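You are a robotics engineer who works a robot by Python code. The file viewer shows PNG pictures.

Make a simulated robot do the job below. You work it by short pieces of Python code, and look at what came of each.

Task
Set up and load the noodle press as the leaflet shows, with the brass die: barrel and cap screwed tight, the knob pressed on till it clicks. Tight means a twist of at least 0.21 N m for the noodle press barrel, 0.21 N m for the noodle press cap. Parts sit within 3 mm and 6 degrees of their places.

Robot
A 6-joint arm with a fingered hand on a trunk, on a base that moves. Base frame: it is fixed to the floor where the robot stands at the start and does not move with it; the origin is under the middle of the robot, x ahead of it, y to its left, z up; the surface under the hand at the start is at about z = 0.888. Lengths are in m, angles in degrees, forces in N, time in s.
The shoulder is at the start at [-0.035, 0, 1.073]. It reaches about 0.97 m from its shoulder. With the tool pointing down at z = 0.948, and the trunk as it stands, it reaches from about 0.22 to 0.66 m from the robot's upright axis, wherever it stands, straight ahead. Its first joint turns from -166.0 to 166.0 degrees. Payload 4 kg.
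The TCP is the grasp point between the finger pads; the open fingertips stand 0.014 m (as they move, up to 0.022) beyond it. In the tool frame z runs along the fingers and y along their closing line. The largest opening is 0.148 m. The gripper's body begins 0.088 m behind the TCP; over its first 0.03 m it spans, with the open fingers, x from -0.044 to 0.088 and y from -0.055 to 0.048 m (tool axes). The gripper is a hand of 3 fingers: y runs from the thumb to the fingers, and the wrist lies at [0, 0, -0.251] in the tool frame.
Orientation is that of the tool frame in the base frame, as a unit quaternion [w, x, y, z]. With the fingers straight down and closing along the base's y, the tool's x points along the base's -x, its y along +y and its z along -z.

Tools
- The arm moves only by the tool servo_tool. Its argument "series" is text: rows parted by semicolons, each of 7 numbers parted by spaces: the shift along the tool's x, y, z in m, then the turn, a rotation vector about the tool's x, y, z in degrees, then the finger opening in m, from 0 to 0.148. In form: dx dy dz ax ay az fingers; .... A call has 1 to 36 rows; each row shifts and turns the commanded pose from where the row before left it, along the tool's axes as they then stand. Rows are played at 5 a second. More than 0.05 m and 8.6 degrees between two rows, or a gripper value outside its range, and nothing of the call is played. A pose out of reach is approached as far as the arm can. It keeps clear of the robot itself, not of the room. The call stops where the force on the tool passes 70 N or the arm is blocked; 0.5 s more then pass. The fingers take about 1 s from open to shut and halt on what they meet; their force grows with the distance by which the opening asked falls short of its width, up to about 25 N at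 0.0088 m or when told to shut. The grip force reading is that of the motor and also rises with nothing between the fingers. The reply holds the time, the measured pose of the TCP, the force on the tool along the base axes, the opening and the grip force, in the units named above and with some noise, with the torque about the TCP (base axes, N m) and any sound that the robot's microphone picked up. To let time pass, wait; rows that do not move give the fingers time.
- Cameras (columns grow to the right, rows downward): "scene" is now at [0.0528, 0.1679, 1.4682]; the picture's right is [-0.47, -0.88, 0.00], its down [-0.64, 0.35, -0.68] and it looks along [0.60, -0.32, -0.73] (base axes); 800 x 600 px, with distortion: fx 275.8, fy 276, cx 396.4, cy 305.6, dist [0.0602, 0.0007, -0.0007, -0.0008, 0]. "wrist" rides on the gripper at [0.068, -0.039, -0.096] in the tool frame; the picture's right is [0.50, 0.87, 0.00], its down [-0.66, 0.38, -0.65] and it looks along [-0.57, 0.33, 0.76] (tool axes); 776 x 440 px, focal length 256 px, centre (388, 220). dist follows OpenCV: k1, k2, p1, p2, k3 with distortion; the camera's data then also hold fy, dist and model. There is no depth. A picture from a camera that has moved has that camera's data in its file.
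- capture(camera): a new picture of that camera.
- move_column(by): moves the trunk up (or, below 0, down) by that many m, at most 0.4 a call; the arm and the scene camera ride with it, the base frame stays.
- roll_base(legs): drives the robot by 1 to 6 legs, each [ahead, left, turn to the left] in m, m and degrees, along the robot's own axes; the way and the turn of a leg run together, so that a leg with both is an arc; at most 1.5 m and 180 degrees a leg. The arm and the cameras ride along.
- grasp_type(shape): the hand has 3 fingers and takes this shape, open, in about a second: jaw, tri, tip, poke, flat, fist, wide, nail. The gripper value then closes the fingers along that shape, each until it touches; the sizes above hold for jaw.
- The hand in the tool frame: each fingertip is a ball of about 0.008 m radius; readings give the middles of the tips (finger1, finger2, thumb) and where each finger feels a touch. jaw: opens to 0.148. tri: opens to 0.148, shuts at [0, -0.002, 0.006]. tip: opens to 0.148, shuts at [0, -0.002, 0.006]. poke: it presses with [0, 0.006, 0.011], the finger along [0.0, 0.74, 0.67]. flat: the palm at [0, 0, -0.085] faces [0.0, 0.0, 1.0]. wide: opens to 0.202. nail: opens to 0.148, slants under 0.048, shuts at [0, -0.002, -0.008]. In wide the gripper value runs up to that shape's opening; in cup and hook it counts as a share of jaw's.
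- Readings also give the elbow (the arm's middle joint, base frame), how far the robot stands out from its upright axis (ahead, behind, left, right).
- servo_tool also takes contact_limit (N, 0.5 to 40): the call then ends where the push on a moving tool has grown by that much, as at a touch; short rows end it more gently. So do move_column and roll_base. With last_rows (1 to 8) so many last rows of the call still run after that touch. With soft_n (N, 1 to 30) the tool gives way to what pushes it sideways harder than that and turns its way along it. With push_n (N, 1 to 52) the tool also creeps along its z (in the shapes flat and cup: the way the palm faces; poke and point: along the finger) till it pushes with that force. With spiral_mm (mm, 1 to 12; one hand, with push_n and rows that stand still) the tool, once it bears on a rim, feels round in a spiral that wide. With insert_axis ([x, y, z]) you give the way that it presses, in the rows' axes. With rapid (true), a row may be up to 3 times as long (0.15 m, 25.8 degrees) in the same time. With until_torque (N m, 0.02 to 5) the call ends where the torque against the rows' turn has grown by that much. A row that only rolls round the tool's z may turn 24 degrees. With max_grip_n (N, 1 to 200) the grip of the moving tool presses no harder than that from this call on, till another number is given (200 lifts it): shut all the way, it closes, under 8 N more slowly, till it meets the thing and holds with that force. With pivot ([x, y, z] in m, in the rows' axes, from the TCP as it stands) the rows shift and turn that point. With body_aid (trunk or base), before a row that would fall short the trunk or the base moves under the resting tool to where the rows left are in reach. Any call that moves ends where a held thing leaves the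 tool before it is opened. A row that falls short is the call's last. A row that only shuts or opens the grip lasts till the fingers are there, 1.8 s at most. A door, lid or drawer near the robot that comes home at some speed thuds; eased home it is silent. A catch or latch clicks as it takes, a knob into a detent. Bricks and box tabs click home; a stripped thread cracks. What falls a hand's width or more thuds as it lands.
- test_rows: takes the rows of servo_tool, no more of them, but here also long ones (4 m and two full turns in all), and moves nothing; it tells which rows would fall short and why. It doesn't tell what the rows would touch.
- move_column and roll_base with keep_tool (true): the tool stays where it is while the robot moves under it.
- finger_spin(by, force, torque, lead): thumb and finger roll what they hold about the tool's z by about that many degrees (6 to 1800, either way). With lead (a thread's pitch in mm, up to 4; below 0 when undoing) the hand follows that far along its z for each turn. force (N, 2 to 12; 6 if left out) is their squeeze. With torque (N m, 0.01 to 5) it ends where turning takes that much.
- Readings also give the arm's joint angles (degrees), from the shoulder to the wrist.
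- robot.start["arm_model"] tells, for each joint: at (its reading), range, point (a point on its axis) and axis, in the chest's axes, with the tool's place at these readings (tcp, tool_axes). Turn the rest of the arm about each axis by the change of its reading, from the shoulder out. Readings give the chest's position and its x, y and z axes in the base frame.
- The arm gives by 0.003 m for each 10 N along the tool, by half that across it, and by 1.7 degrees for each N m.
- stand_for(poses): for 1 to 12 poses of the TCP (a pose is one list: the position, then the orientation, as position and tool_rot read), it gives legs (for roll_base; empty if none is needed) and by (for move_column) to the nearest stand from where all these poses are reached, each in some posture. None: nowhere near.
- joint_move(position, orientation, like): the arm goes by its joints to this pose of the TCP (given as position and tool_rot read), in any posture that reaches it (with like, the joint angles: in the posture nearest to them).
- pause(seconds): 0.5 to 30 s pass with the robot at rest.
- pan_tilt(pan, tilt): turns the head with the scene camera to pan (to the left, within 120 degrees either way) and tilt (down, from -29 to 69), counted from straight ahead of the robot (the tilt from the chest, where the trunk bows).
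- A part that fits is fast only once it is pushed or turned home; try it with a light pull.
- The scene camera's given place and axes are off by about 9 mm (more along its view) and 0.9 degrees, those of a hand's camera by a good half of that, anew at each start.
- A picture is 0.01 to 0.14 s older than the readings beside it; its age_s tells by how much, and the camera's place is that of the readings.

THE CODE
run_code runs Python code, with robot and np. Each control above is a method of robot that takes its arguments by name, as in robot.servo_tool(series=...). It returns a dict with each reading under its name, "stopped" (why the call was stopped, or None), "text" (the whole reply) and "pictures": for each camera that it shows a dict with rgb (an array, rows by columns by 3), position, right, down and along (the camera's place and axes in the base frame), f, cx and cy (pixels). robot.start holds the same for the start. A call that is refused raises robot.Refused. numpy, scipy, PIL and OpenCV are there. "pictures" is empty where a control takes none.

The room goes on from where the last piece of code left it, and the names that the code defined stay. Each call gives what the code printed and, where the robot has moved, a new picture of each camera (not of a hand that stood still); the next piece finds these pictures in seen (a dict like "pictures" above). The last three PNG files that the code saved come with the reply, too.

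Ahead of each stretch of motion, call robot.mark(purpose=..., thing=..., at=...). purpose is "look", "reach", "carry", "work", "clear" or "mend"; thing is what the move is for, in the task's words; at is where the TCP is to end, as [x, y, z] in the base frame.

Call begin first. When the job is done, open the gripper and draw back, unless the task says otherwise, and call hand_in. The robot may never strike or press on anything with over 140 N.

Request:
begin()

```text
The code runs in /workdir/runs/start0.
time: 0.0
position: [0.3398, 0.0621, 1.2449]
tool_rot: [0.001, 0.0, 1.0, 0.0]
contact_force: [0.1, 0.9, 0.0]
torque: [-0.01, 0.03, -0.02]
width: 0.1478
gripper_force: 0.1
shape: jaw
fingertips: [[0.0715, 0.0416, 0.0061], [-0.0714, 0.041, 0.0053], [0.0, -0.0821, 0.0064]]
joint angles: [-11.8, -9.9, 0.0, 88.8, -2.0, 91.6, -78.4]
elbow: [0.0026, -0.0065, 1.4471]
trunk travel left (down, up): [-0.225, 0.092]
robot x, y, heading: [-0.0012, -0.001, -0.1]
stands out: [0.423, 0.302, 0.359, 0.26]
chest position: [-0.0641, -0.0002, 1.0779]
chest axes: [[0.9857, 0.0, -0.1686], [0.0, 1.0, 0.0], [0.1686, 0.0, 0.9857]]
head pan, tilt: [-28.3, 46.8]
at 0 s; pictures: scene, wrist
```

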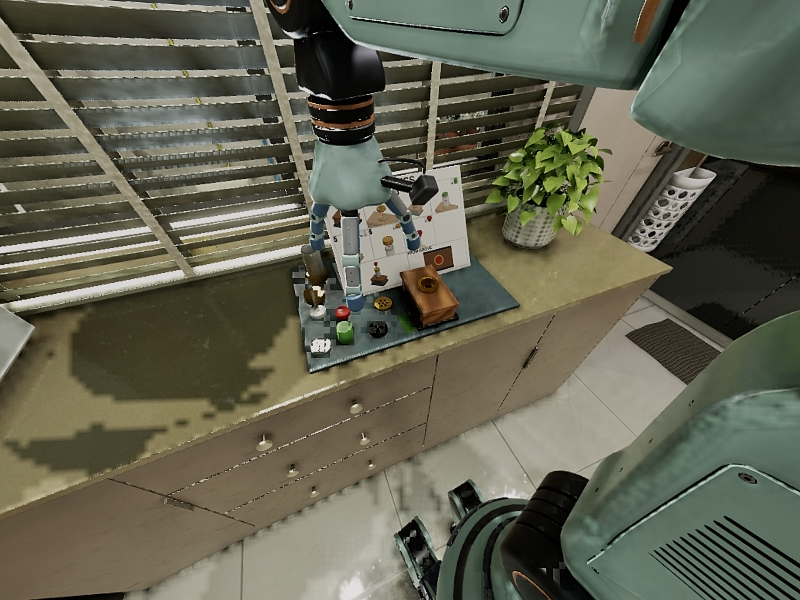

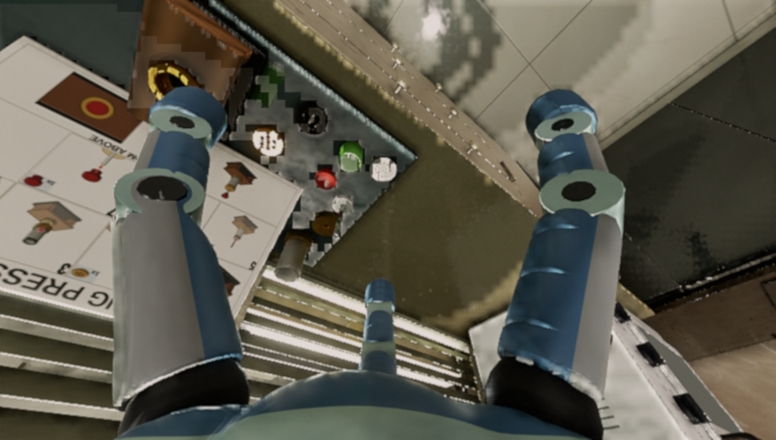

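```python
from PIL import Image
import cv2, os
print(os.getcwd())
print(robot.start.keys())
for k,v in robot.start.items():
    if k not in('pictures','text'): print(k,v)
P=robot.start['pictures']
for c in P:
    print(c,{k:v for k,v in P[c].items() if k!='rgb'})
def crop(p,box,s,name):
    im=Image.fromarray(p['rgb']).crop(box)
    im=im.resize((int(im.width*s),int(im.height*s)),Image.BICUBIC); im.save(name)
crop(P['scene'],(280,150,540,390),4,'a.png')
crop(P['wrist'],(0,0,440,330),2.5,'b.png')
```

```text
/workdir/runs/start0
dict_keys(['stopped', 'text', 'time', 'position', 'tool_rot', 'contact_force', 'torque', 'width', 'gripper_force', 'shape', 'fingertips', 'joint angles', 'elbow', 'trunk travel left (down, up)', 'robot x, y, heading', 'stands out', 'chest position', 'chest axes', 'head pan, tilt', 'pictures', 'arm_model'])
stopped None
time 0.0
position [0.3398, 0.0621, 1.2449]
tool_rot [0.001, 0.0, 1.0, 0.0]
contact_force [0.1, 0.9, 0.0]
torque [-0.01, 0.03, -0.02]
width 0.1478
gripper_force 0.1
shape jaw
fingertips [[0.0715, 0.0416, 0.0061], [-0.0714, 0.041, 0.0053], [0.0, -0.0821, 0.0064]]
joint angles [-11.8, -9.9, 0.0, 88.8, -2.0, 91.6, -78.4]
elbow [0.0026, -0.0065, 1.4471]
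trunk travel left (down, up) [-0.225, 0.092]
robot x, y, heading [-0.0012, -0.001, -0.1]
stands out [0.423, 0.302, 0.359, 0.26]
chest position [-0.0641, -0.0002, 1.0779]
chest axes [[0.9857, 0.0, -0.1686], [0.0, 1.0, 0.0], [0.1686, 0.0, 0.9857]]
head pan, tilt [-28.3, 46.8]
arm_model {'at': [-11.78, -9.95, 0.0, 88.8, -1.98, 91.62, -78.44], 'range': [[-164.0, 164.0], [-84.0, 118.0], [0.0, 0.0], [2.0, 147.0], [-164.0, 164.0], [-115.0, 115.0], [-172.0, 172.0]], 'point': [[0.03, 0.0, -0.1675], [0.03, 0.0, 0.0], [0.011, -0.004, 0.1106], [0.0033, -0.0056, 0.3753], [0.1024, 0.0151, 0.434], [0.3281, 0.0622, 0.4795], [0.3399, 0.0622, 0.4105]], 'axis': [[0.0, 0.0, -1.0], [-0.2042, 0.9789, 0.0], [0.0, 0.0, 0.0], [-0.2042, 0.9789, 0.0], [0.9604, 0.2003, 0.1934], [-0.1975, 0.9797, -0.0339], [0.169, 0.0, -0.9856]], 'slides': [False, False, False, False, False, False, False], 'tcp': [0.3704, 0.0622, 0.2324], 'tool_axes': [[-0.9856, 0.0001, -0.169], [0.0001, 1.0, 0.0], [0.169, 0.0, -0.9856]]}
scene {'position': array([0.0528, 0.1679, 1.4682]), 'right': array([-0.4746, -0.8802,  0.    ]), 'down': array([-0.6417,  0.3461, -0.6844]), 'along': array([ 0.6024, -0.3248, -0.7291]), 'f': 275.8, 'cx': 396.4, 'cy': 305.6, 'fy': 276.0, 'dist': array([ 0.0602,  0.0007, -0.0007, -0.0008,  0.    ]), 'model': 'radial', 'age_s': 0.041}
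wrist {'position': array([0.2716, 0.0222, 1.34  ]), 'right': array([-0.4999,  0.8661,  0.001 ]), 'down': array([0.656 , 0.3779, 0.6534]), 'along': array([ 0.5655,  0.3272, -0.757 ]), 'f': 256.4, 'cx': 388.0, 'cy': 220.0, 'age_s': 0.027}
at 0 s; pictures: a.png, b.png
```

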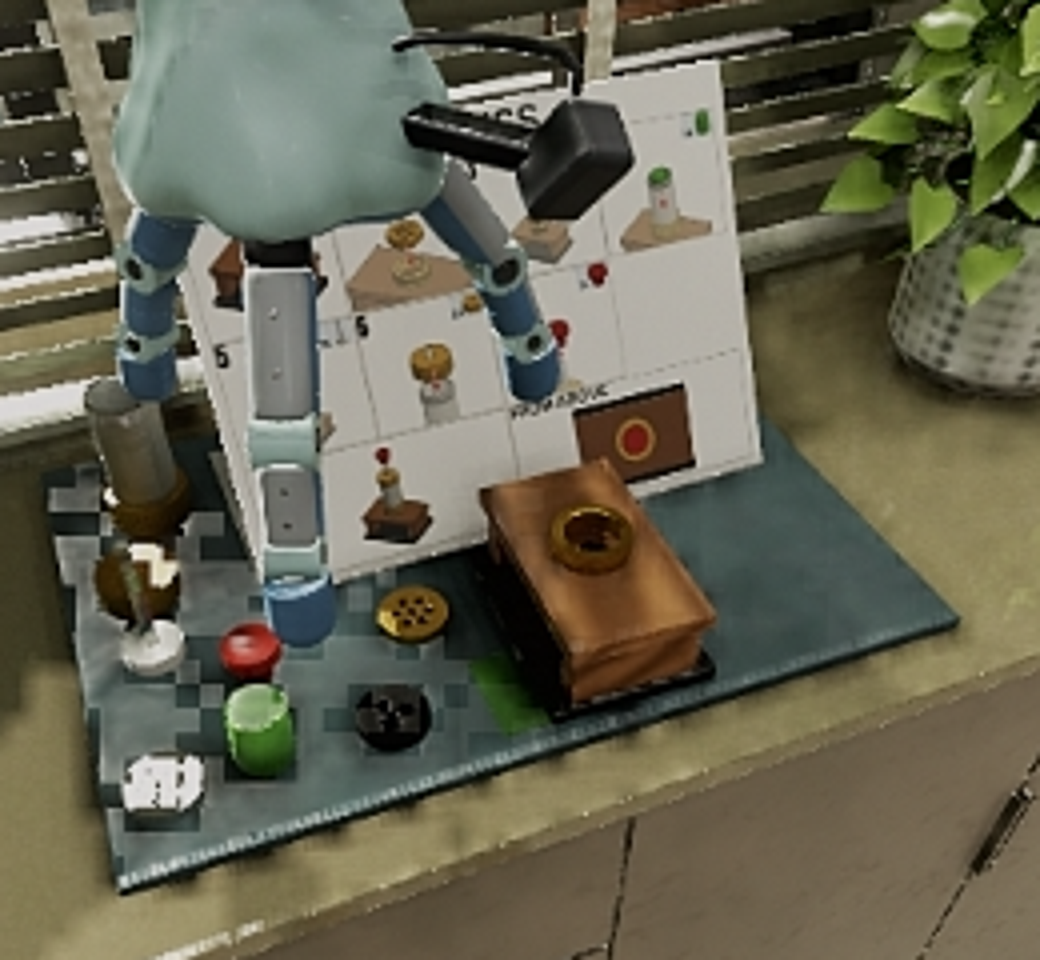

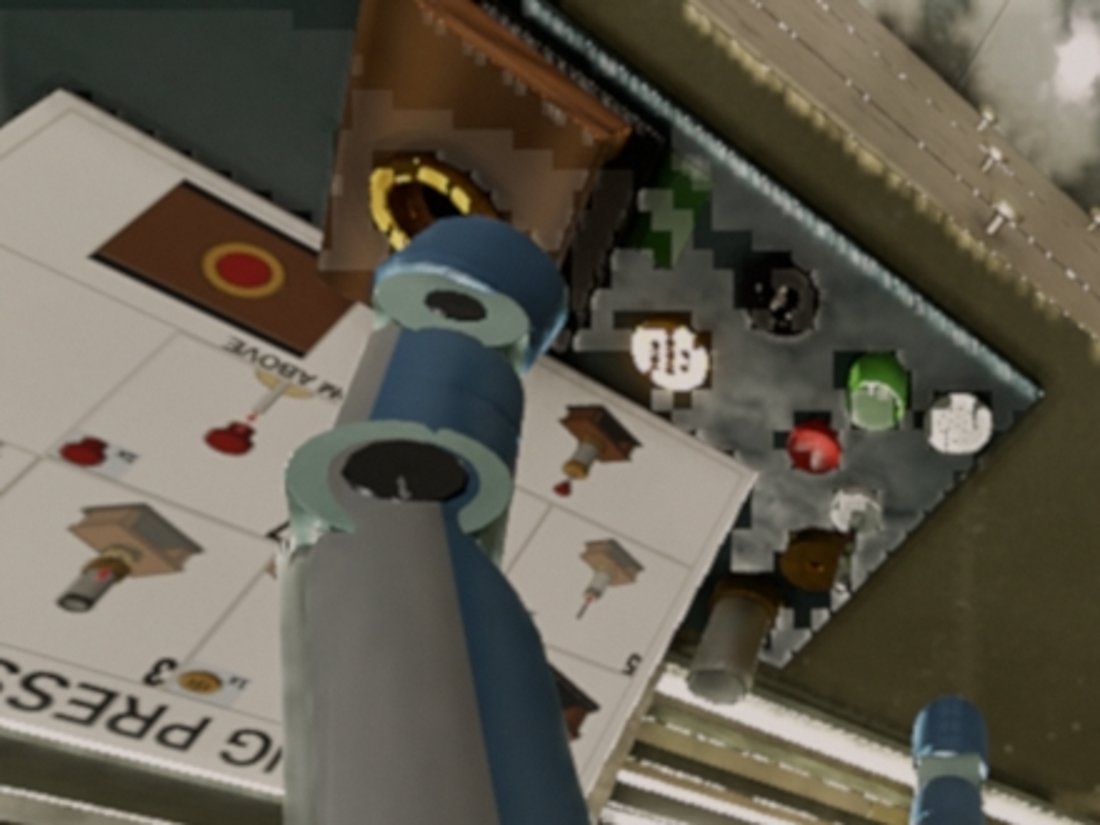

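```python
from scipy.spatial.transform import Rotation as Rot
np.set_printoptions(precision=4,suppress=True)
def ray(p,u,v):
    if 'dist' in p:
        K=np.array([[p['f'],0,p['cx']],[0,p['fy'],p['cy']],[0,0,1]])
        x,y=cv2.undistortPoints(np.array([[[u,v]]],float),K,np.array(p['dist']))[0,0]
    else: x,y=(u-p['cx'])/p['f'],(v-p['cy'])/p['f']
    d=x*np.array(p['right'])+y*np.array(p['down'])+np.array(p['along'])
    return np.array(p['position']),d/np.linalg.norm(d)
def onz(p,u,v,z):
    o,d=ray(p,u,v); return o+d*(z-o[2])/d[2]
def proj(p,X):
    X=np.atleast_2d(X)-p['position']
    c=np.stack([X@p['right'],X@p['down'],X@p['along']],1)
    x,y=c[:,0]/c[:,2],c[:,1]/c[:,2]
    if 'dist' in p:
        k1,k2,p1,p2,k3=p['dist']; r2=x*x+y*y; k=1+k1*r2+k2*r2**2+k3*r2**3
        x,y=x*k+2*p1*x*y+p2*(r2+2*x*x), y*k+p1*(r2+2*y*y)+2*p2*x*y
        return np.stack([p['f']*x+p['cx'],p['fy']*y+p['cy']],1)
    return np.stack([p['f']*x+p['cx'],p['f']*y+p['cy']],1)
def tri(obs):
    A=np.zeros((3,3));b=np.zeros(3)
    for p,u,v in obs:
        o,d=ray(p,u,v);M=np.eye(3)-np.outer(d,d);A+=M;b+=M@o
    X=np.linalg.solve(A,b)
    return X,[ (proj(p,X)[0]-[u,v]).round(1).tolist() for p,u,v in obs]
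S0,W0=P['scene'],P['wrist']
def s(u,v): return (S0,280+u/4,150+v/4)
def w(u,v): return (W0,u/2.5,v/2.5)
for n,a,b in [('brass',s(412,612),w(670,355)),('black',s(392,712),w(778,297)),('steel',s(164,782),w(960,424)),('green top',s(257,708),w(878,404)),('red',s(250,645),w(814,447)),('barrel top',s(122,398),w(718,684)),('mat corner',s(120,888),w(1042,393)),('leaf BL',s(268,596),w(757,472)),('leaf BR',s(761,461),w(62,89)),('cap',s(135,580),w(812,562)),('plunger',s(153,645),w(855,510)),('socket',s(591,530),w(432,208))]:
    print(n,*tri([a,b]))
print(onz(*s(958,622),0.888),onz(*s(48,472),0.888))
```

```text
brass [ 0.5639 -0.0676  0.8792] [[1.4, 0.4], [1.3, 2.2]]
black [ 0.4757 -0.01    0.8933] [[1.7, 0.5], [1.4, 2.7]]
steel [0.4954 0.1428 0.8947] [[0.1, 0.1], [0.0, 0.2]]
green top [0.494  0.0761 0.9292] [[0.5, 0.3], [0.2, 0.8]]
red [0.5758 0.0532 0.894 ] [[1.1, 0.7], [0.4, 1.7]]
barrel top [0.8151 0.0618 0.9598] [[-0.6, -1.3], [0.6, -1.7]]
mat corner [0.4461 0.1884 0.8804] [[-0.1, -0.0], [-0.0, -0.2]]
leaf BL [0.6392 0.0197 0.8708] [[0.6, 0.4], [0.2, 0.9]]
leaf BR [ 0.5222 -0.3393  0.9527] [[1.5, -1.4], [8.0, 2.0]]
cap [0.7332 0.1014 0.8474] [[-0.3, -0.3], [-0.0, -0.6]]
plunger [0.638  0.111  0.8655] [[0.3, 0.2], [0.0, 0.4]]
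socket [ 0.4625 -0.1494  1.0101] [[2.9, -0.8], [7.4, 4.8]]
[ 0.3656 -0.4001  0.888 ] [0.8423 0.1299 0.888 ]
at 0 s; pictures: none, as the robot has not moved
```

```python
for n,a,b,z in [('brass',s(412,612),w(670,355),.894),('black',s(392,712),w(778,297),.894),('steel',s(164,782),w(960,424),.894),('green top',s(257,708),w(878,404),.925),('red',s(250,645),w(814,447),.9),('barrel top',s(122,398),w(718,684),.98),('barrel base',s(147,500),w(745,600),.9),('mat corner',s(120,888),w(1042,393),.888),('leaf BL',s(268,596),w(757,472),.888),('leaf BR',s(761,461),w(62,89),.888),('cap',s(135,580),w(812,562),.905),('plunger',s(153,645),w(855,510),.895),('socket',s(591,530),w(432,208),.96),('box c',s(567,640),w(630,130),.95)]:
    print(n,onz(*a,z),onz(*b,z))
for uv in [(480,492),(605,460),(714,615),(567,640)]: print(onz(*s(*uv),.95))
for uv in [(555,716),(714,672)]: print(onz(*s(*uv),.89))
print(onz(S0,672,268,.885),onz(S0,0,515,.885),onz(S0,0,310,.885))
print(ray(*s(717,60)))
```

```text
brass [ 0.5546 -0.0588  0.894 ] [ 0.5514 -0.0679  0.894 ]
black [ 0.4787 -0.0063  0.894 ] [ 0.4721 -0.0136  0.894 ]
steel [0.4963 0.143  0.894 ] [0.4954 0.1428 0.894 ]
green top [0.4989 0.0762 0.925 ] [0.4951 0.0757 0.925 ]
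red [0.5741 0.0561 0.9   ] [0.5685 0.0506 0.9   ]
barrel top [0.7778 0.0664 0.98  ] [0.793  0.0603 0.98  ]
barrel base [0.7561 0.072  0.9   ] [0.765 0.055 0.9  ]
mat corner [0.4407 0.1879 0.888 ] [0.4435 0.1858 0.888 ]
leaf BL [0.6246 0.0248 0.888 ] [0.6236 0.0186 0.888 ]
leaf BR [ 0.5774 -0.3939  0.888 ] [ 0.5667 -0.4089  0.888 ]
cap [0.6682 0.1071 0.905 ] [0.6809 0.0927 0.905 ]
plunger [0.6106 0.1142 0.895 ] [0.6142 0.1049 0.895 ]
socket [ 0.5082 -0.1753  0.96  ] [ 0.4897 -0.1843  0.96  ]
box c [ 0.4369 -0.1123  0.95  ] [ 0.4034 -0.1027  0.95  ]
[ 0.5898 -0.1335  0.95  ]
[ 0.5776 -0.2332  0.95  ]
[ 0.4105 -0.2074  0.95  ]
[ 0.4369 -0.1123  0.95  ]
[ 0.4271 -0.1015  0.89  ]
[ 0.4082 -0.2179  0.89  ]
[ 0.2664 -0.9275  0.885 ] [0.4321 0.6715 0.885 ] [1.0059 0.8173 0.885 ]
(array([0.0528, 0.1679, 1.4682]), array([ 0.7165, -0.6095, -0.3393]))
at 0 s; pictures: none, as the robot has not moved
```

```python
from scipy.spatial.transform import Slerp
def Rq(q): return Rot.from_quat([q[1],q[2],q[3],q[0]])
def qR(R):
    q=R.as_quat(); return [q[3],q[0],q[1],q[2]]
DOWN=Rot.from_matrix(np.diag([-1.,1,-1]))
def Ry(psi): return Rot.from_euler('z',psi,degrees=True)*DOWN
def pose(p,psi): return list(map(float,p))+list(map(float,qR(Ry(psi))))
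poses=[pose((0.76,0.065,0.96),-20),pose((0.76,0.065,1.1),-20),pose((0.675,0.10,0.905),-20),pose((0.612,0.11,0.97),-20),pose((0.553,-0.063,0.893),-20),pose((0.5,-0.18,0.95),-20),pose((0.5,-0.18,1.25),-20),pose((0.497,0.076,0.915),-20)]
r=robot.stand_for(poses=poses); print(r['text'] if isinstance(r,dict) and 'text' in r else r)
for p_ in poses:
    r=robot.stand_for(poses=[p_]); print(p_[:3],r['text'] if isinstance(r,dict) and 'text' in r else r)
print([m for m in dir(robot) if not m.startswith('_')])
```

```text
legs: None
by: None
[0.76, 0.065, 0.96] legs: None
by: None
[0.76, 0.065, 1.1] legs: None
by: None
[0.675, 0.1, 0.905] legs: [[0.075, 0.075, 0.0]]
by: 0.0
[0.612, 0.11, 0.97] legs: [[0.075, 0.075, 0.0]]
by: 0.0
[0.553, -0.063, 0.893] legs: [[0.075, 0.0, 0.0]]
by: 0.0
[0.5, -0.18, 0.95] legs: []
by: 0.0
[0.5, -0.18, 1.25] legs: [[0.075, -0.075, 0.0]]
by: 0.0
[0.497, 0.076, 0.915] legs: []
by: 0.0
['Refused', 'start']
at 0 s; pictures: scene, wrist
```

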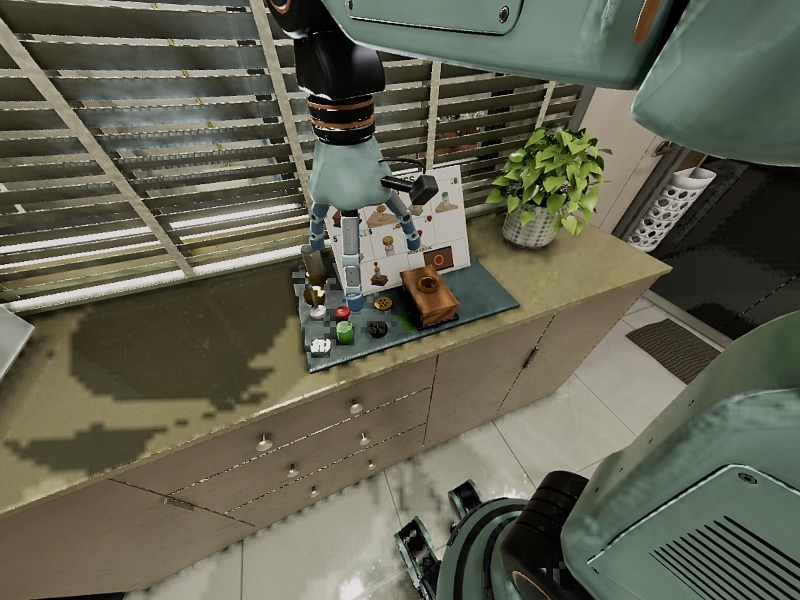

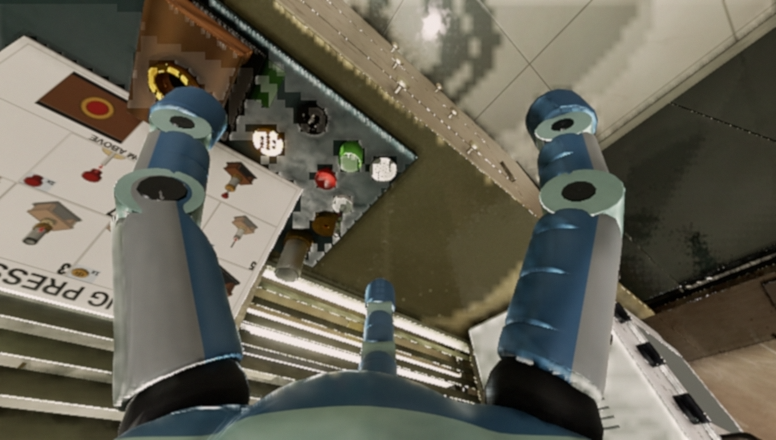

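```python
crop(S0,(200,380,680,600),2.5,'a.png')
for uv in [(465,481),(450,492),(412,518),(396,535)]: print('wheel',onz(S0,*uv,0.08))
for uv in [(490,423),(385,472),(245,540),(570,380)]: print('floor edge',onz(S0,*uv,0.0))
for uv in [(672,270),(440,352),(240,420),(0,515)]: print('counter edge',onz(S0,*uv,0.885))
for uv in [(356,407),(264,441),(364,439)]: print('knob',ray(S0,*uv))
cur=dict(robot.start)
def rows_between(p0,R0,p1,R1,w):
    d=R0.inv().apply(np.array(p1)-p0); a=(R0.inv()*R1).as_rotvec(degrees=True)
    return ' '.join('%.5f'%x for x in list(d)+list(a)+[w])
def test(p,R):
    r=robot.test_rows(series=rows_between(np.array(cur['position']),Rq(cur['tool_rot']),p,R,0.1)); print(p,r['text'])
for x in (0.62,0.66,0.70,0.76):
    test((x,0.065,0.96),Ry(-20))
for x in (0.66,0.70,0.76):
    r=robot.stand_for(poses=[pose((x,0.065,0.96),-20)]); print(x,r['text'])
```

```text
wheel [ 0.1603 -0.2221  0.08  ]
wheel [ 0.1591 -0.1428  0.08  ]
wheel [0.1623 0.0387 0.08  ]
wheel [0.1491 0.1172 0.08  ]
floor edge [ 0.3059 -0.5173  0.    ]
floor edge [0.3665 0.058  0.    ]
floor edge [0.4338 0.6393 0.    ]
floor edge [ 0.2823 -1.0823 -0.    ]
counter edge [ 0.2608 -0.9174  0.885 ]
counter edge [ 0.343  -0.1124  0.885 ]
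counter edge [0.4039 0.3418 0.885 ]
counter edge [0.4321 0.6715 0.885 ]
knob (array([0.0528, 0.1679, 1.4682]), array([ 0.4073, -0.0662, -0.9109]))
knob (array([0.0528, 0.1679, 1.4682]), array([ 0.4302,  0.2093, -0.8782]))
knob (array([0.0528, 0.1679, 1.4682]), array([ 0.3154, -0.052 , -0.9475]))
(0.62, 0.065, 0.96) every row is in reach
fingertips at the last pose, as now bent (base frame): [[0.567, 0.128, 0.953], [0.7, 0.079, 0.953], [0.592, -0.012, 0.953]]
(0.66, 0.065, 0.96) every row is in reach
fingertips at the last pose, as now bent (base frame): [[0.607, 0.128, 0.953], [0.74, 0.079, 0.953], [0.632, -0.012, 0.953]]
(0.7, 0.065, 0.96) would fall short: row 1 (row 1: the arm is stretched; short by 0.039 m and 2.0 degrees; no clear posture reaches the last pose from here; it does with the base 0.1 m ahead and 0.0 to the left; it does with the tool turned by [13.0, -27.0, 0.0] degrees about the base axes; with body_aid the robot looks for a place from which the rows are in reach)
fingertips at the last pose, as now bent (base frame): [[0.647, 0.128, 0.953], [0.78, 0.079, 0.953], [0.672, -0.012, 0.953]]
(0.76, 0.065, 0.96) would fall short: row 1 (row 1: the arm is stretched; short by 0.125 m and 5.0 degrees; no clear posture reaches the last pose from here; it does with the base 0.2 m ahead and 0.0 to the left; with body_aid the robot looks for a place from which the rows are in reach)
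fingertips at the last pose, as now bent (base frame): [[0.707, 0.128, 0.953], [0.84, 0.079, 0.953], [0.732, -0.012, 0.953]]
0.66 legs: [[0.075, 0.0, 0.0]]
by: 0.0
0.7 legs: [[0.075, 0.0, 0.0]]
by: 0.0
0.76 legs: None
by: None
at 0 s; pictures: scene, wrist, a.png
```

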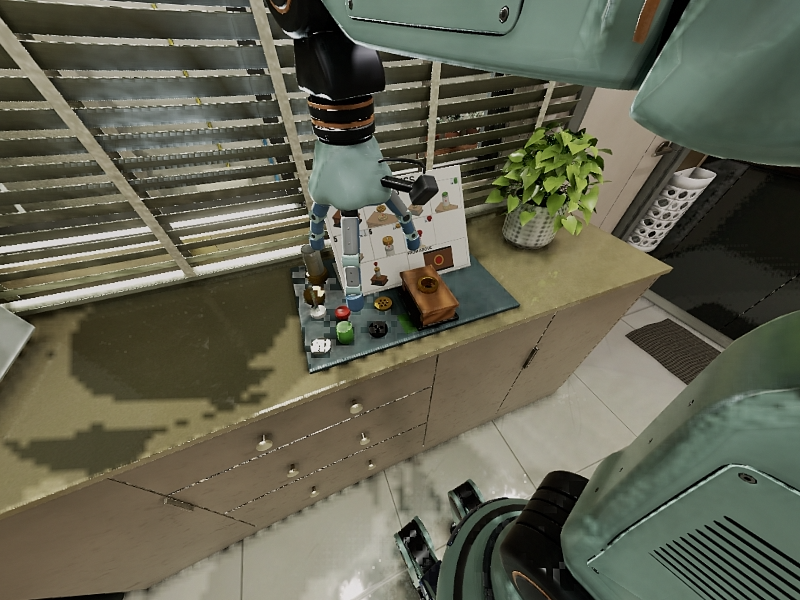

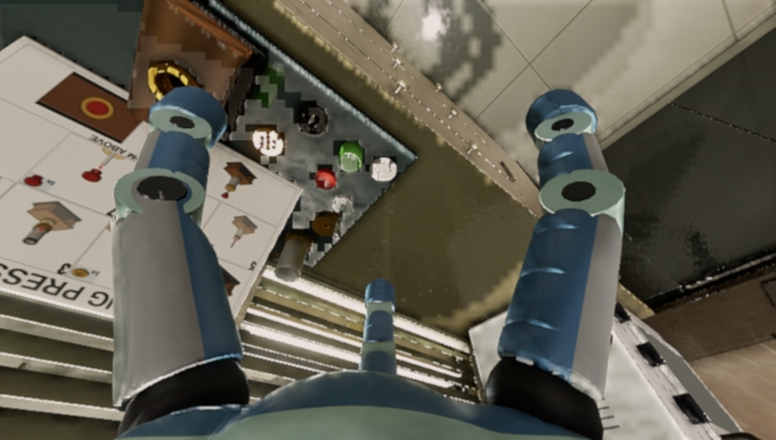

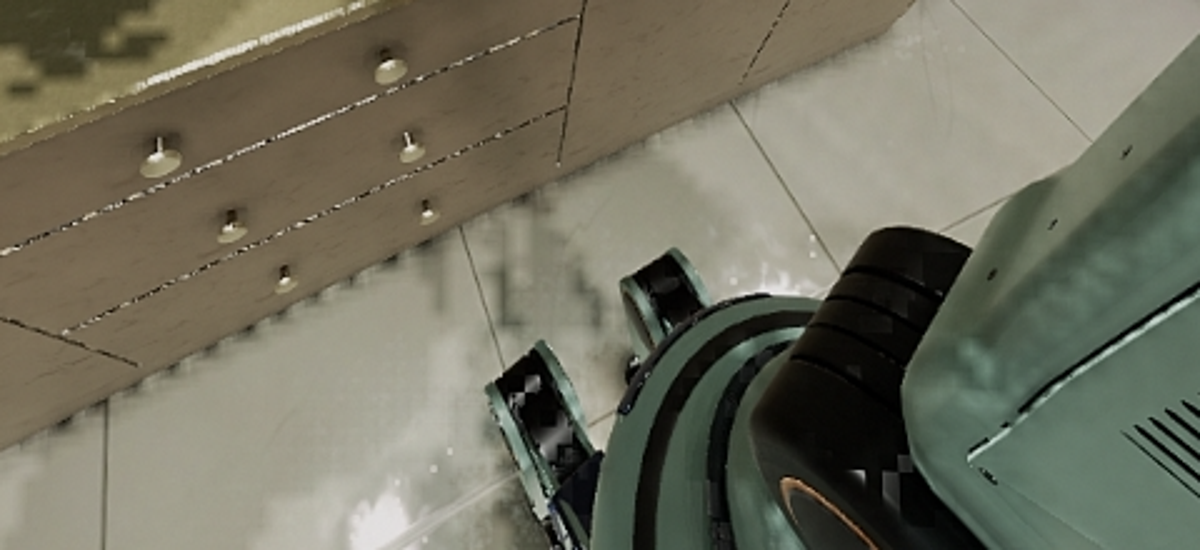

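```python
robot.mark(purpose="reach",thing="noodle press parts",at=[0.475,0.016,1.245])
r=robot.roll_base(legs=[[0.125,0.0,-6.5]]); print(r['text']); cur=r
```

```text
time: 5.3
position: [0.4477, 0.0243, 1.2452]
tool_rot: [0.0, 0.048, 0.999, -0.001]
contact_force: [0.2, 0.3, -0.1]
torque: [-0.03, 0.0, 0.01]
width: 0.1478
gripper_force: 0.1
shape: jaw
fingertips: [[0.0715, 0.0416, 0.0061], [-0.0714, 0.041, 0.0053], [0.0, -0.0821, 0.0064]]
joint angles: [-11.8, -9.9, 0.0, 88.8, -2.0, 91.6, -78.4]
elbow: [0.1055, -0.01, 1.447]
trunk travel left (down, up): [-0.225, 0.092]
robot x, y, heading: [0.1052, -0.0042, -5.5]
stands out: [0.423, 0.302, 0.359, 0.26]
chest position: [0.0395, 0.0011, 1.078]
chest axes: [[0.9812, -0.0941, -0.1686], [0.0954, 0.9954, 0.0], [0.1678, -0.0161, 0.9857]]
head pan, tilt: [-28.3, 46.8]
stops so far: 1
stopped in leg 1: the robot was blocked (the scanner: something stands in the base's way); the commanded pose is now the measured one
at 5 s; pictures: scene, wrist
```

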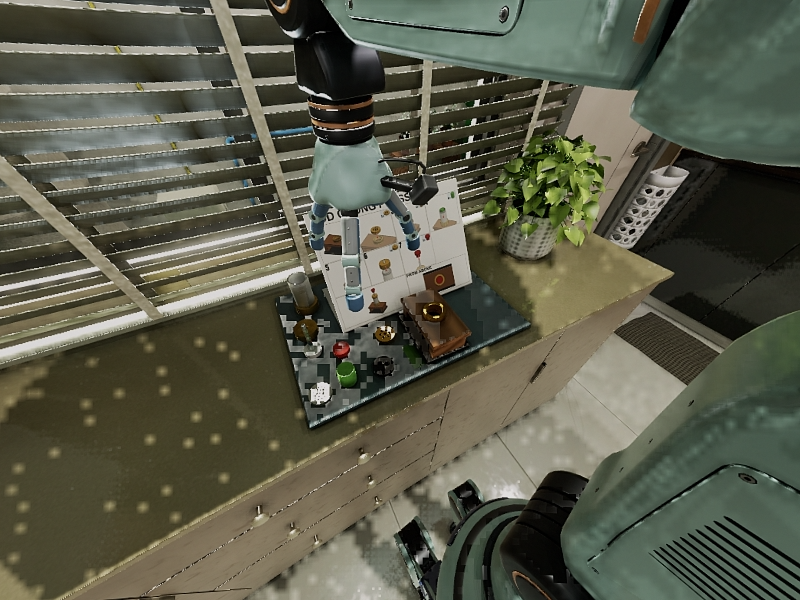

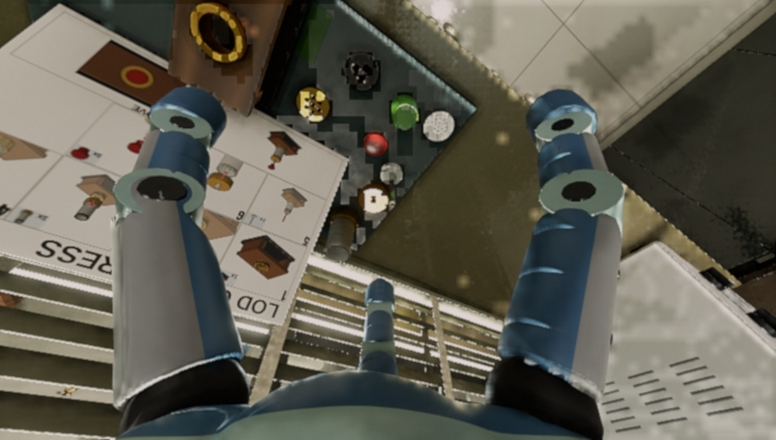

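```python
S1,W1=seen['scene'],seen['wrist']
crop(S1,(270,170,540,440),4,'a.png')
crop(W1,(150,0,490,280),3.5,'b.png')
crop(W1,(0,0,360,340),3,'c.png')
for c in (S1,W1): print({k:v for k,v in c.items() if k!='rgb'})
```

```text
{'position': array([0.172 , 0.1576, 1.4682]), 'right': array([-0.5565, -0.8309,  0.    ]), 'down': array([-0.6058,  0.4057, -0.6844]), 'along': array([ 0.5687, -0.3809, -0.7291]), 'f': 275.8, 'cx': 396.4, 'cy': 305.6, 'fy': 276.0, 'dist': array([ 0.0602,  0.0007, -0.0007, -0.0008,  0.    ]), 'model': 'radial', 'age_s': 0.027}
{'position': array([ 0.3749, -0.0076,  1.3402]), 'right': array([-0.4151,  0.9098, -0.0013]), 'down': array([0.6886, 0.3151, 0.6531]), 'along': array([ 0.5946,  0.2703, -0.7572]), 'f': 256.4, 'cx': 388.0, 'cy': 220.0, 'age_s': 0.046}
at 5 s; pictures: a.png, b.png, c.png
```

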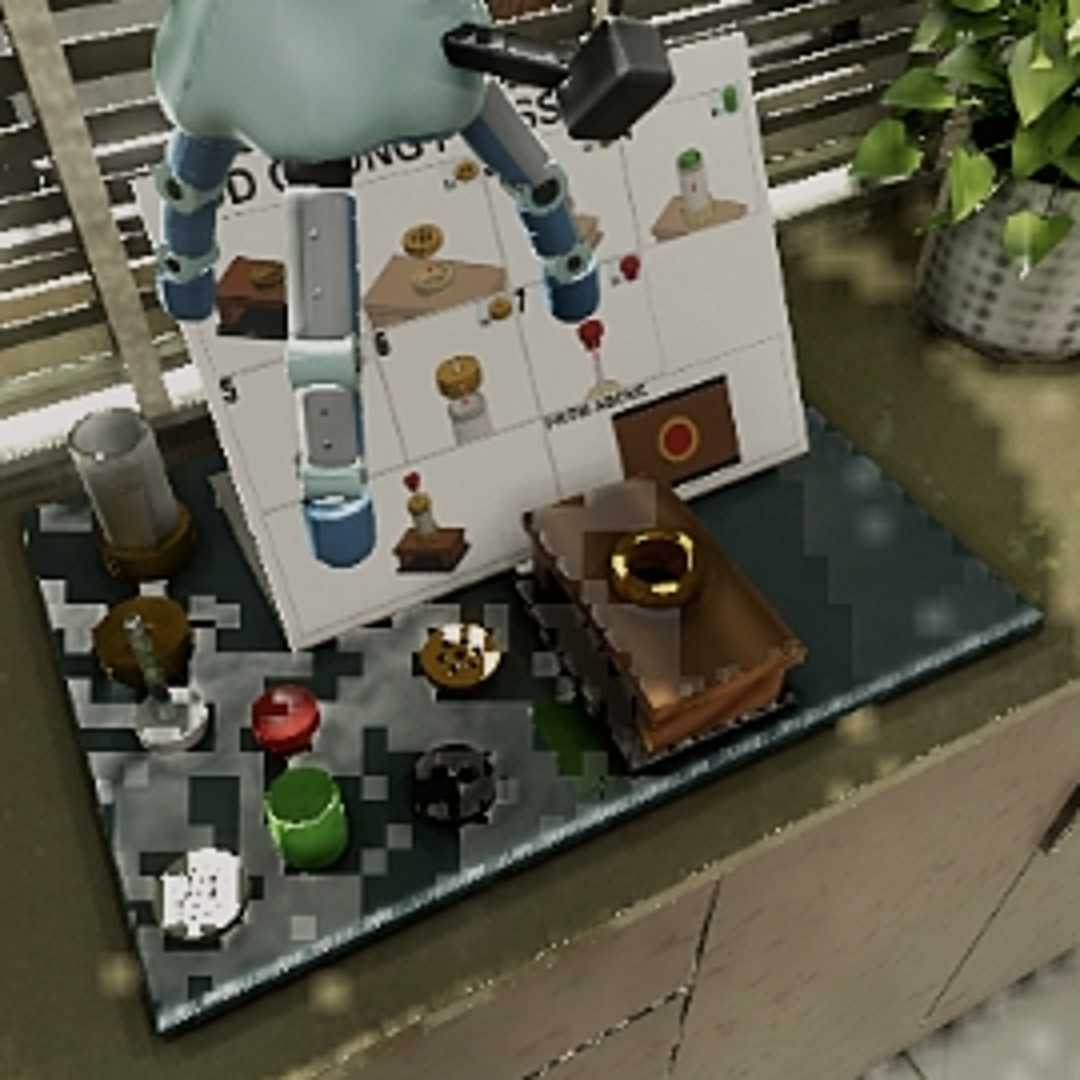

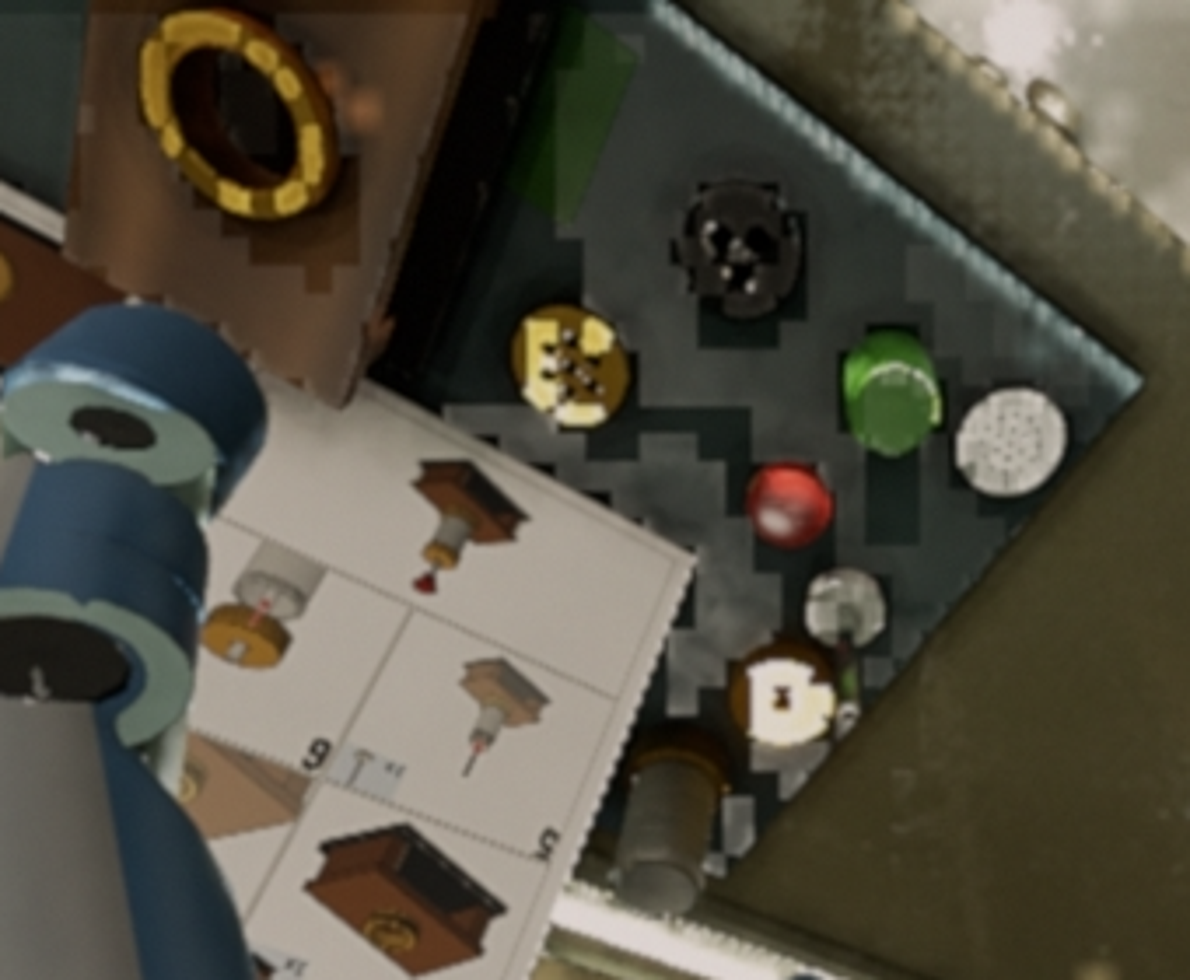

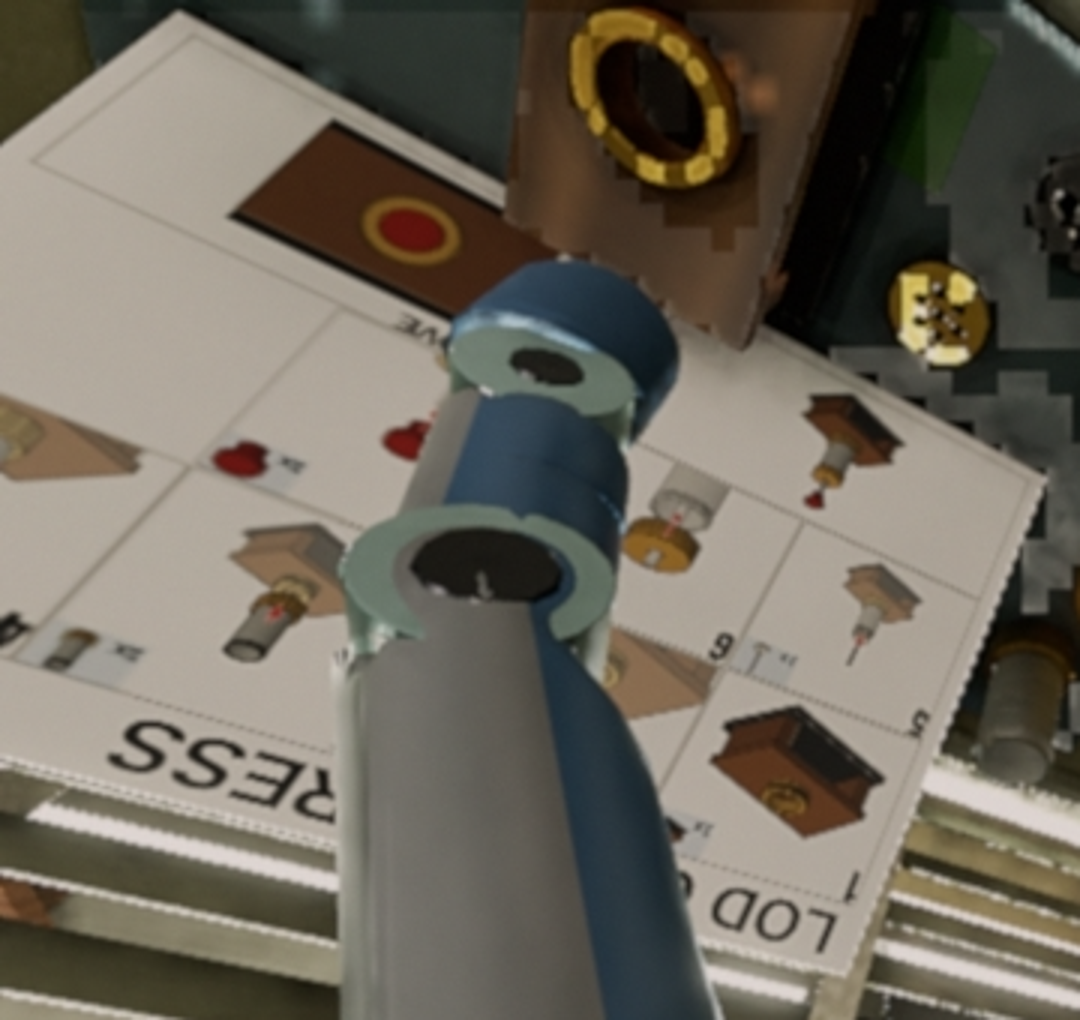

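```python
from PIL import ImageDraw
def ortho(p,c,half,z,n=500,grid=0.01,label='',gain=1.0,circles=()):
    # picture: up = +x, left = +y
    t=(np.arange(n)+0.5)/n*2*half-half
    X=c[0]-t[:,None]+0*t[None,:]; Y=c[1]-t[None,:]+0*t[:,None]
    uv=proj(p,np.stack([X.ravel(),Y.ravel(),np.full(X.size,z)],1)).reshape(n,n,2).astype(np.float32)
    im=cv2.remap(p['rgb'],uv[...,0]-0.5,uv[...,1]-0.5,cv2.INTER_CUBIC)
    if gain!=1: im=(255*(im/255.)**(1/gain)).astype(np.uint8)
    im=Image.fromarray(im); d=ImageDraw.Draw(im)
    k=n/(2*half)
    if grid:
        for i in range(int(np.ceil((c[0]-half)/grid)),int(np.floor((c[0]+half)/grid))+1):
            v=(c[0]+half-i*grid)*k; d.line([(0,v),(8,v)],fill=(255,255,0)); d.text((10,v-5),'%.3f'%(i*grid),fill=(255,255,0))
        for i in range(int(np.ceil((c[1]-half)/grid)),int(np.floor((c[1]+half)/grid))+1):
            u=(c[1]+half-i*grid)*k; d.line([(u,n-8),(u,n)],fill=(255,255,0)); 
            if i%2==0: d.text((u-15,n-20),'%.3f'%(i*grid),fill=(255,255,0))
    for (x,y,rr) in circles:
        u=(c[1]+half-y)*k; v=(c[0]+half-x)*k
        d.ellipse([u-rr*k,v-rr*k,u+rr*k,v+rr*k],outline=(0,255,255)); d.line([(u-4,v),(u+4,v)],fill=(0,255,255)); d.line([(u,v-4),(u,v+4)],fill=(0,255,255))
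    d.text((n-120,4),label+' z=%.3f'%z,fill=(255,255,255))
    return im
def sheet(ims,name,cols=2):
    w_,h_=ims[0].size; rws=(len(ims)+cols-1)//cols
    o=Image.new('RGB',(w_*cols,h_*rws))
    for i,im in enumerate(ims): o.paste(im,((i%cols)*w_,(i//cols)*h_))
    o.save(name)
sheet([ortho(p,(0.5,-0.17),0.06,0.97,label=l) for p,l in ((S0,'S0'),(S1,'S1'),(W0,'W0'),(W1,'W1'))],'a.png')
sheet([ortho(p,(0.553,-0.063),0.06,0.893,label=l) for p,l in ((S0,'S0'),(S1,'S1'),(W0,'W0'),(W1,'W1'))],'b.png')
def s1(u,v): return (S1,270+u/4,170+v/4)
def w1(u,v): return (W1,150+u/3.5,v/3.5)
for n,a,b,c_,d_ in [('brass',s(412,612),s1(461,655),w(670,355),w1(570,365)),('steel',s(164,782),s1(203,893),w(960,424),w1(1010,440)),('green top',s(257,708),s1(304,797),w(878,404),w1(892,408)),('red',s(250,645),s1(285,712),w(814,447),w1(790,506)),('barrel top',s(122,398),s1(110,435),w(718,684),w1(662,888)),('mat corner',s(120,888),s1(160,1030),w(1042,393),w1(1143,380)),('leaf BL',s(268,596),s1(298,650),w(757,472),w1(697,558)),('socket',s(591,530),s1(654,558),w(432,205),w1(232,112))]:
    print(n,'S',tri([a,b])[0],'W',tri([c_,d_])[0],'all',*tri([a,b,c_,d_]))
```

```text
brass S [ 0.5437 -0.0556  0.9069] W [ 0.5398 -0.064   0.9126] all [ 0.5501 -0.0633  0.8958] [[2.1, 0.0], [0.8, 0.0], [2.3, 1.0], [1.1, 3.0]]
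steel S [0.4879 0.1422 0.9048] W [0.4873 0.1377 0.9093] all [0.4913 0.1414 0.8993] [[0.8, -0.0], [-0.3, -0.0], [0.4, -0.6], [0.2, 1.2]]
green top S [0.4932 0.0761 0.932 ] W [0.4907 0.0741 0.9325] all [0.4922 0.0752 0.9316] [[1.0, 0.0], [0.1, 0.5], [-0.0, 0.4], [0.5, 1.3]]
red S [0.5637 0.0568 0.9114] W [0.5585 0.0509 0.9158] all [0.566  0.054  0.9059] [[1.5, 0.3], [0.4, 0.4], [1.5, 1.4], [-0.4, 1.3]]
barrel top S [0.7863 0.065  0.9743] W [0.7443 0.058  1.0147] all [0.7865 0.0644 0.9779] [[-0.0, -1.1], [-0.3, -1.1], [2.8, -1.7], [-1.1, -0.6]]
mat corner S [0.4437 0.1874 0.8835] W [0.4392 0.1818 0.8994] all [0.4422 0.187  0.8866] [[0.3, -0.4], [-0.2, 0.1], [0.8, -0.6], [-0.5, 0.6]]
leaf BL S [0.6017 0.0292 0.9114] W [0.6114 0.0195 0.9042] all [0.6234 0.0216 0.8862] [[1.3, 0.3], [-0.3, -0.6], [1.6, 0.0], [-0.2, 0.9]]
socket S [ 0.4973 -0.1678  0.9727] W [ 0.4878 -0.1835  0.9605] all [ 0.4799 -0.1628  0.9896] [[2.8, -0.5], [3.4, 0.8], [4.8, 9.1], [6.5, 3.7]]
at 5 s; pictures: a.png, b.png
```

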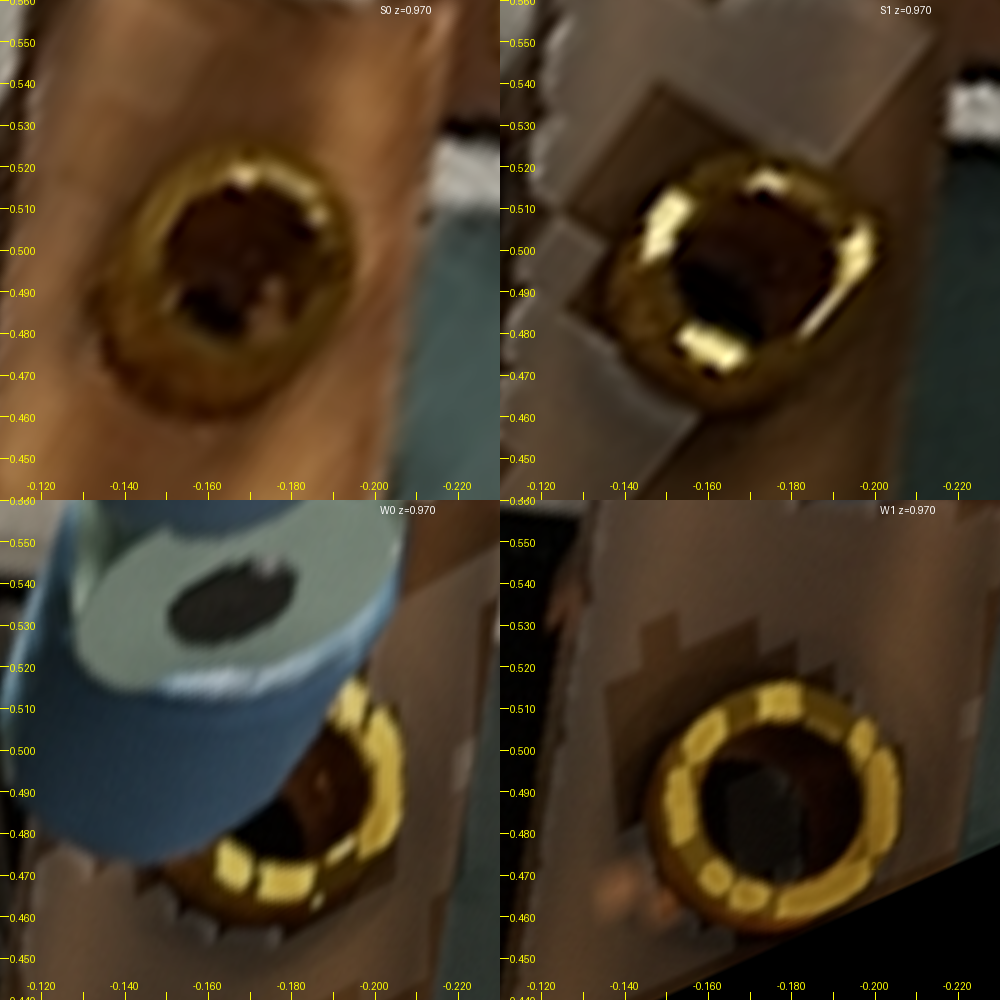

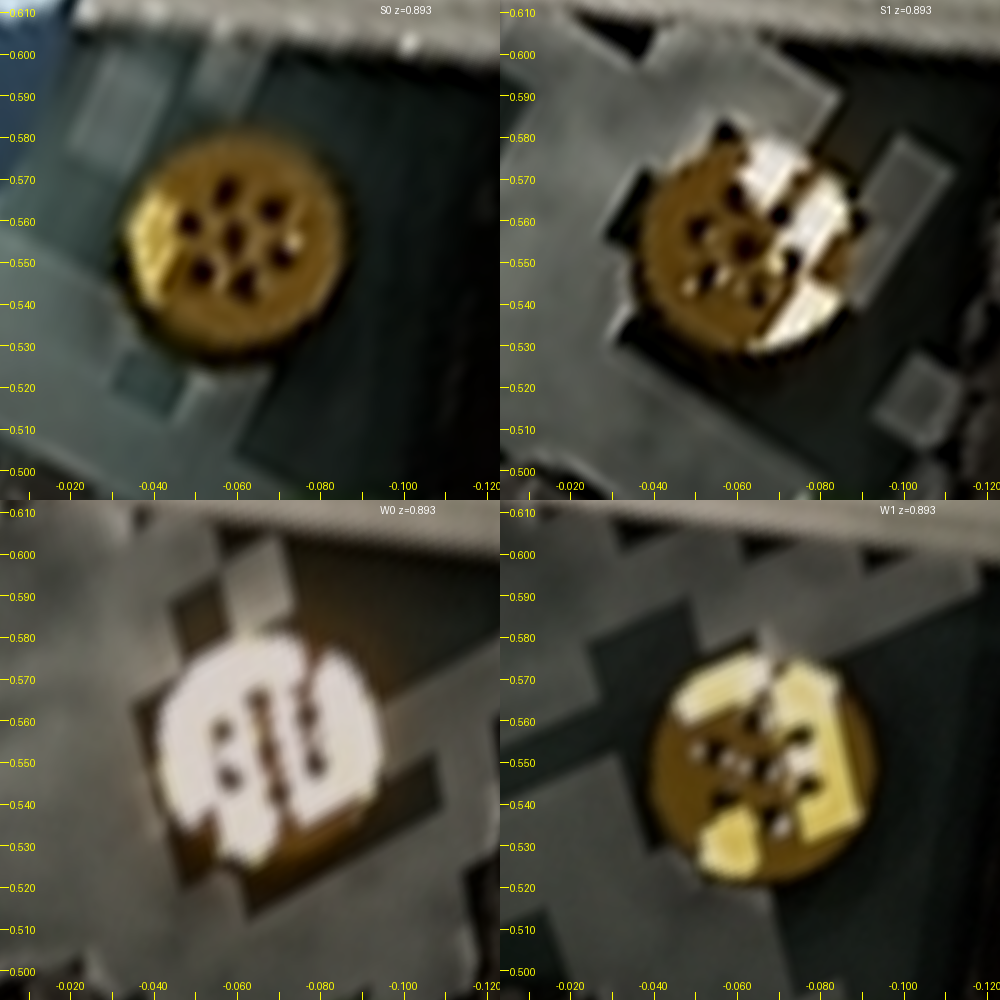

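```python
Rt=Rq(cur['tool_rot']); pt=np.array(cur['position'])
CAMp=Rt.inv().apply(W1['position']-pt); CAMR=Rt.inv().as_matrix()@np.stack([W1['right'],W1['down'],W1['along']],1)
print(CAMp,CAMR)
def simcam(p,R):
    M=R.as_matrix()@CAMR
    return dict(position=np.array(p)+R.apply(CAMp),right=M[:,0],down=M[:,1],along=M[:,2],f=256.4,cx=388.,cy=220.)
L0=np.array([0.62,0.021,0.89]); Le=np.array([-0.123,-0.992,0]); Lu=np.array([0.992*0.56,-0.123*0.56,0.83])
def preview(p,R,base=None):
    c=simcam(p,R); im=Image.fromarray((base or W1)['rgb']//2+60); d=ImageDraw.Draw(im)
    for a in np.linspace(0,0.42,5):
        q=proj(c,[L0+a*Le,L0+a*Le+0.3*Lu]); d.line([tuple(q[0]),tuple(q[1])],fill=(255,0,0))
    for b in (0,0.09,0.175,0.26,0.3):
        q=proj(c,[L0+b*Lu,L0+0.42*Le+b*Lu]); d.line([tuple(q[0]),tuple(q[1])],fill=(255,0,0))
    for cc,rr in (((0.492,-0.174,0.97),0.027),((0.55,-0.063,0.897),0.027),((0.474,-0.01,0.897),0.027),((0.492,0.075,0.93),0.02),((0.566,0.054,0.91),0.017),((0.765,0.065,0.98),0.022),((0.67,0.1,0.91),0.027)):
        th=np.linspace(0,6.283,30); q=proj(c,np.array(cc)+rr*np.stack([np.cos(th),np.sin(th),0*th],1)); d.line([tuple(x) for x in q],fill=(255,255,0),width=2)
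    return im
sheet([preview((0.53,-0.10,1.16),Ry(-55)),preview((0.55,-0.12,1.15),Ry(-45)),preview((0.52,-0.13,1.15),Ry(-60)),preview((0.55,-0.063,1.10),Ry(-67))],'a.png')
```

```text
[ 0.0694 -0.0389 -0.0949] [[ 0.5004 -0.6553 -0.5659]
 [ 0.8658  0.3784  0.3276]
 [-0.0005 -0.6538  0.7566]]
at 5 s; pictures: a.png
```

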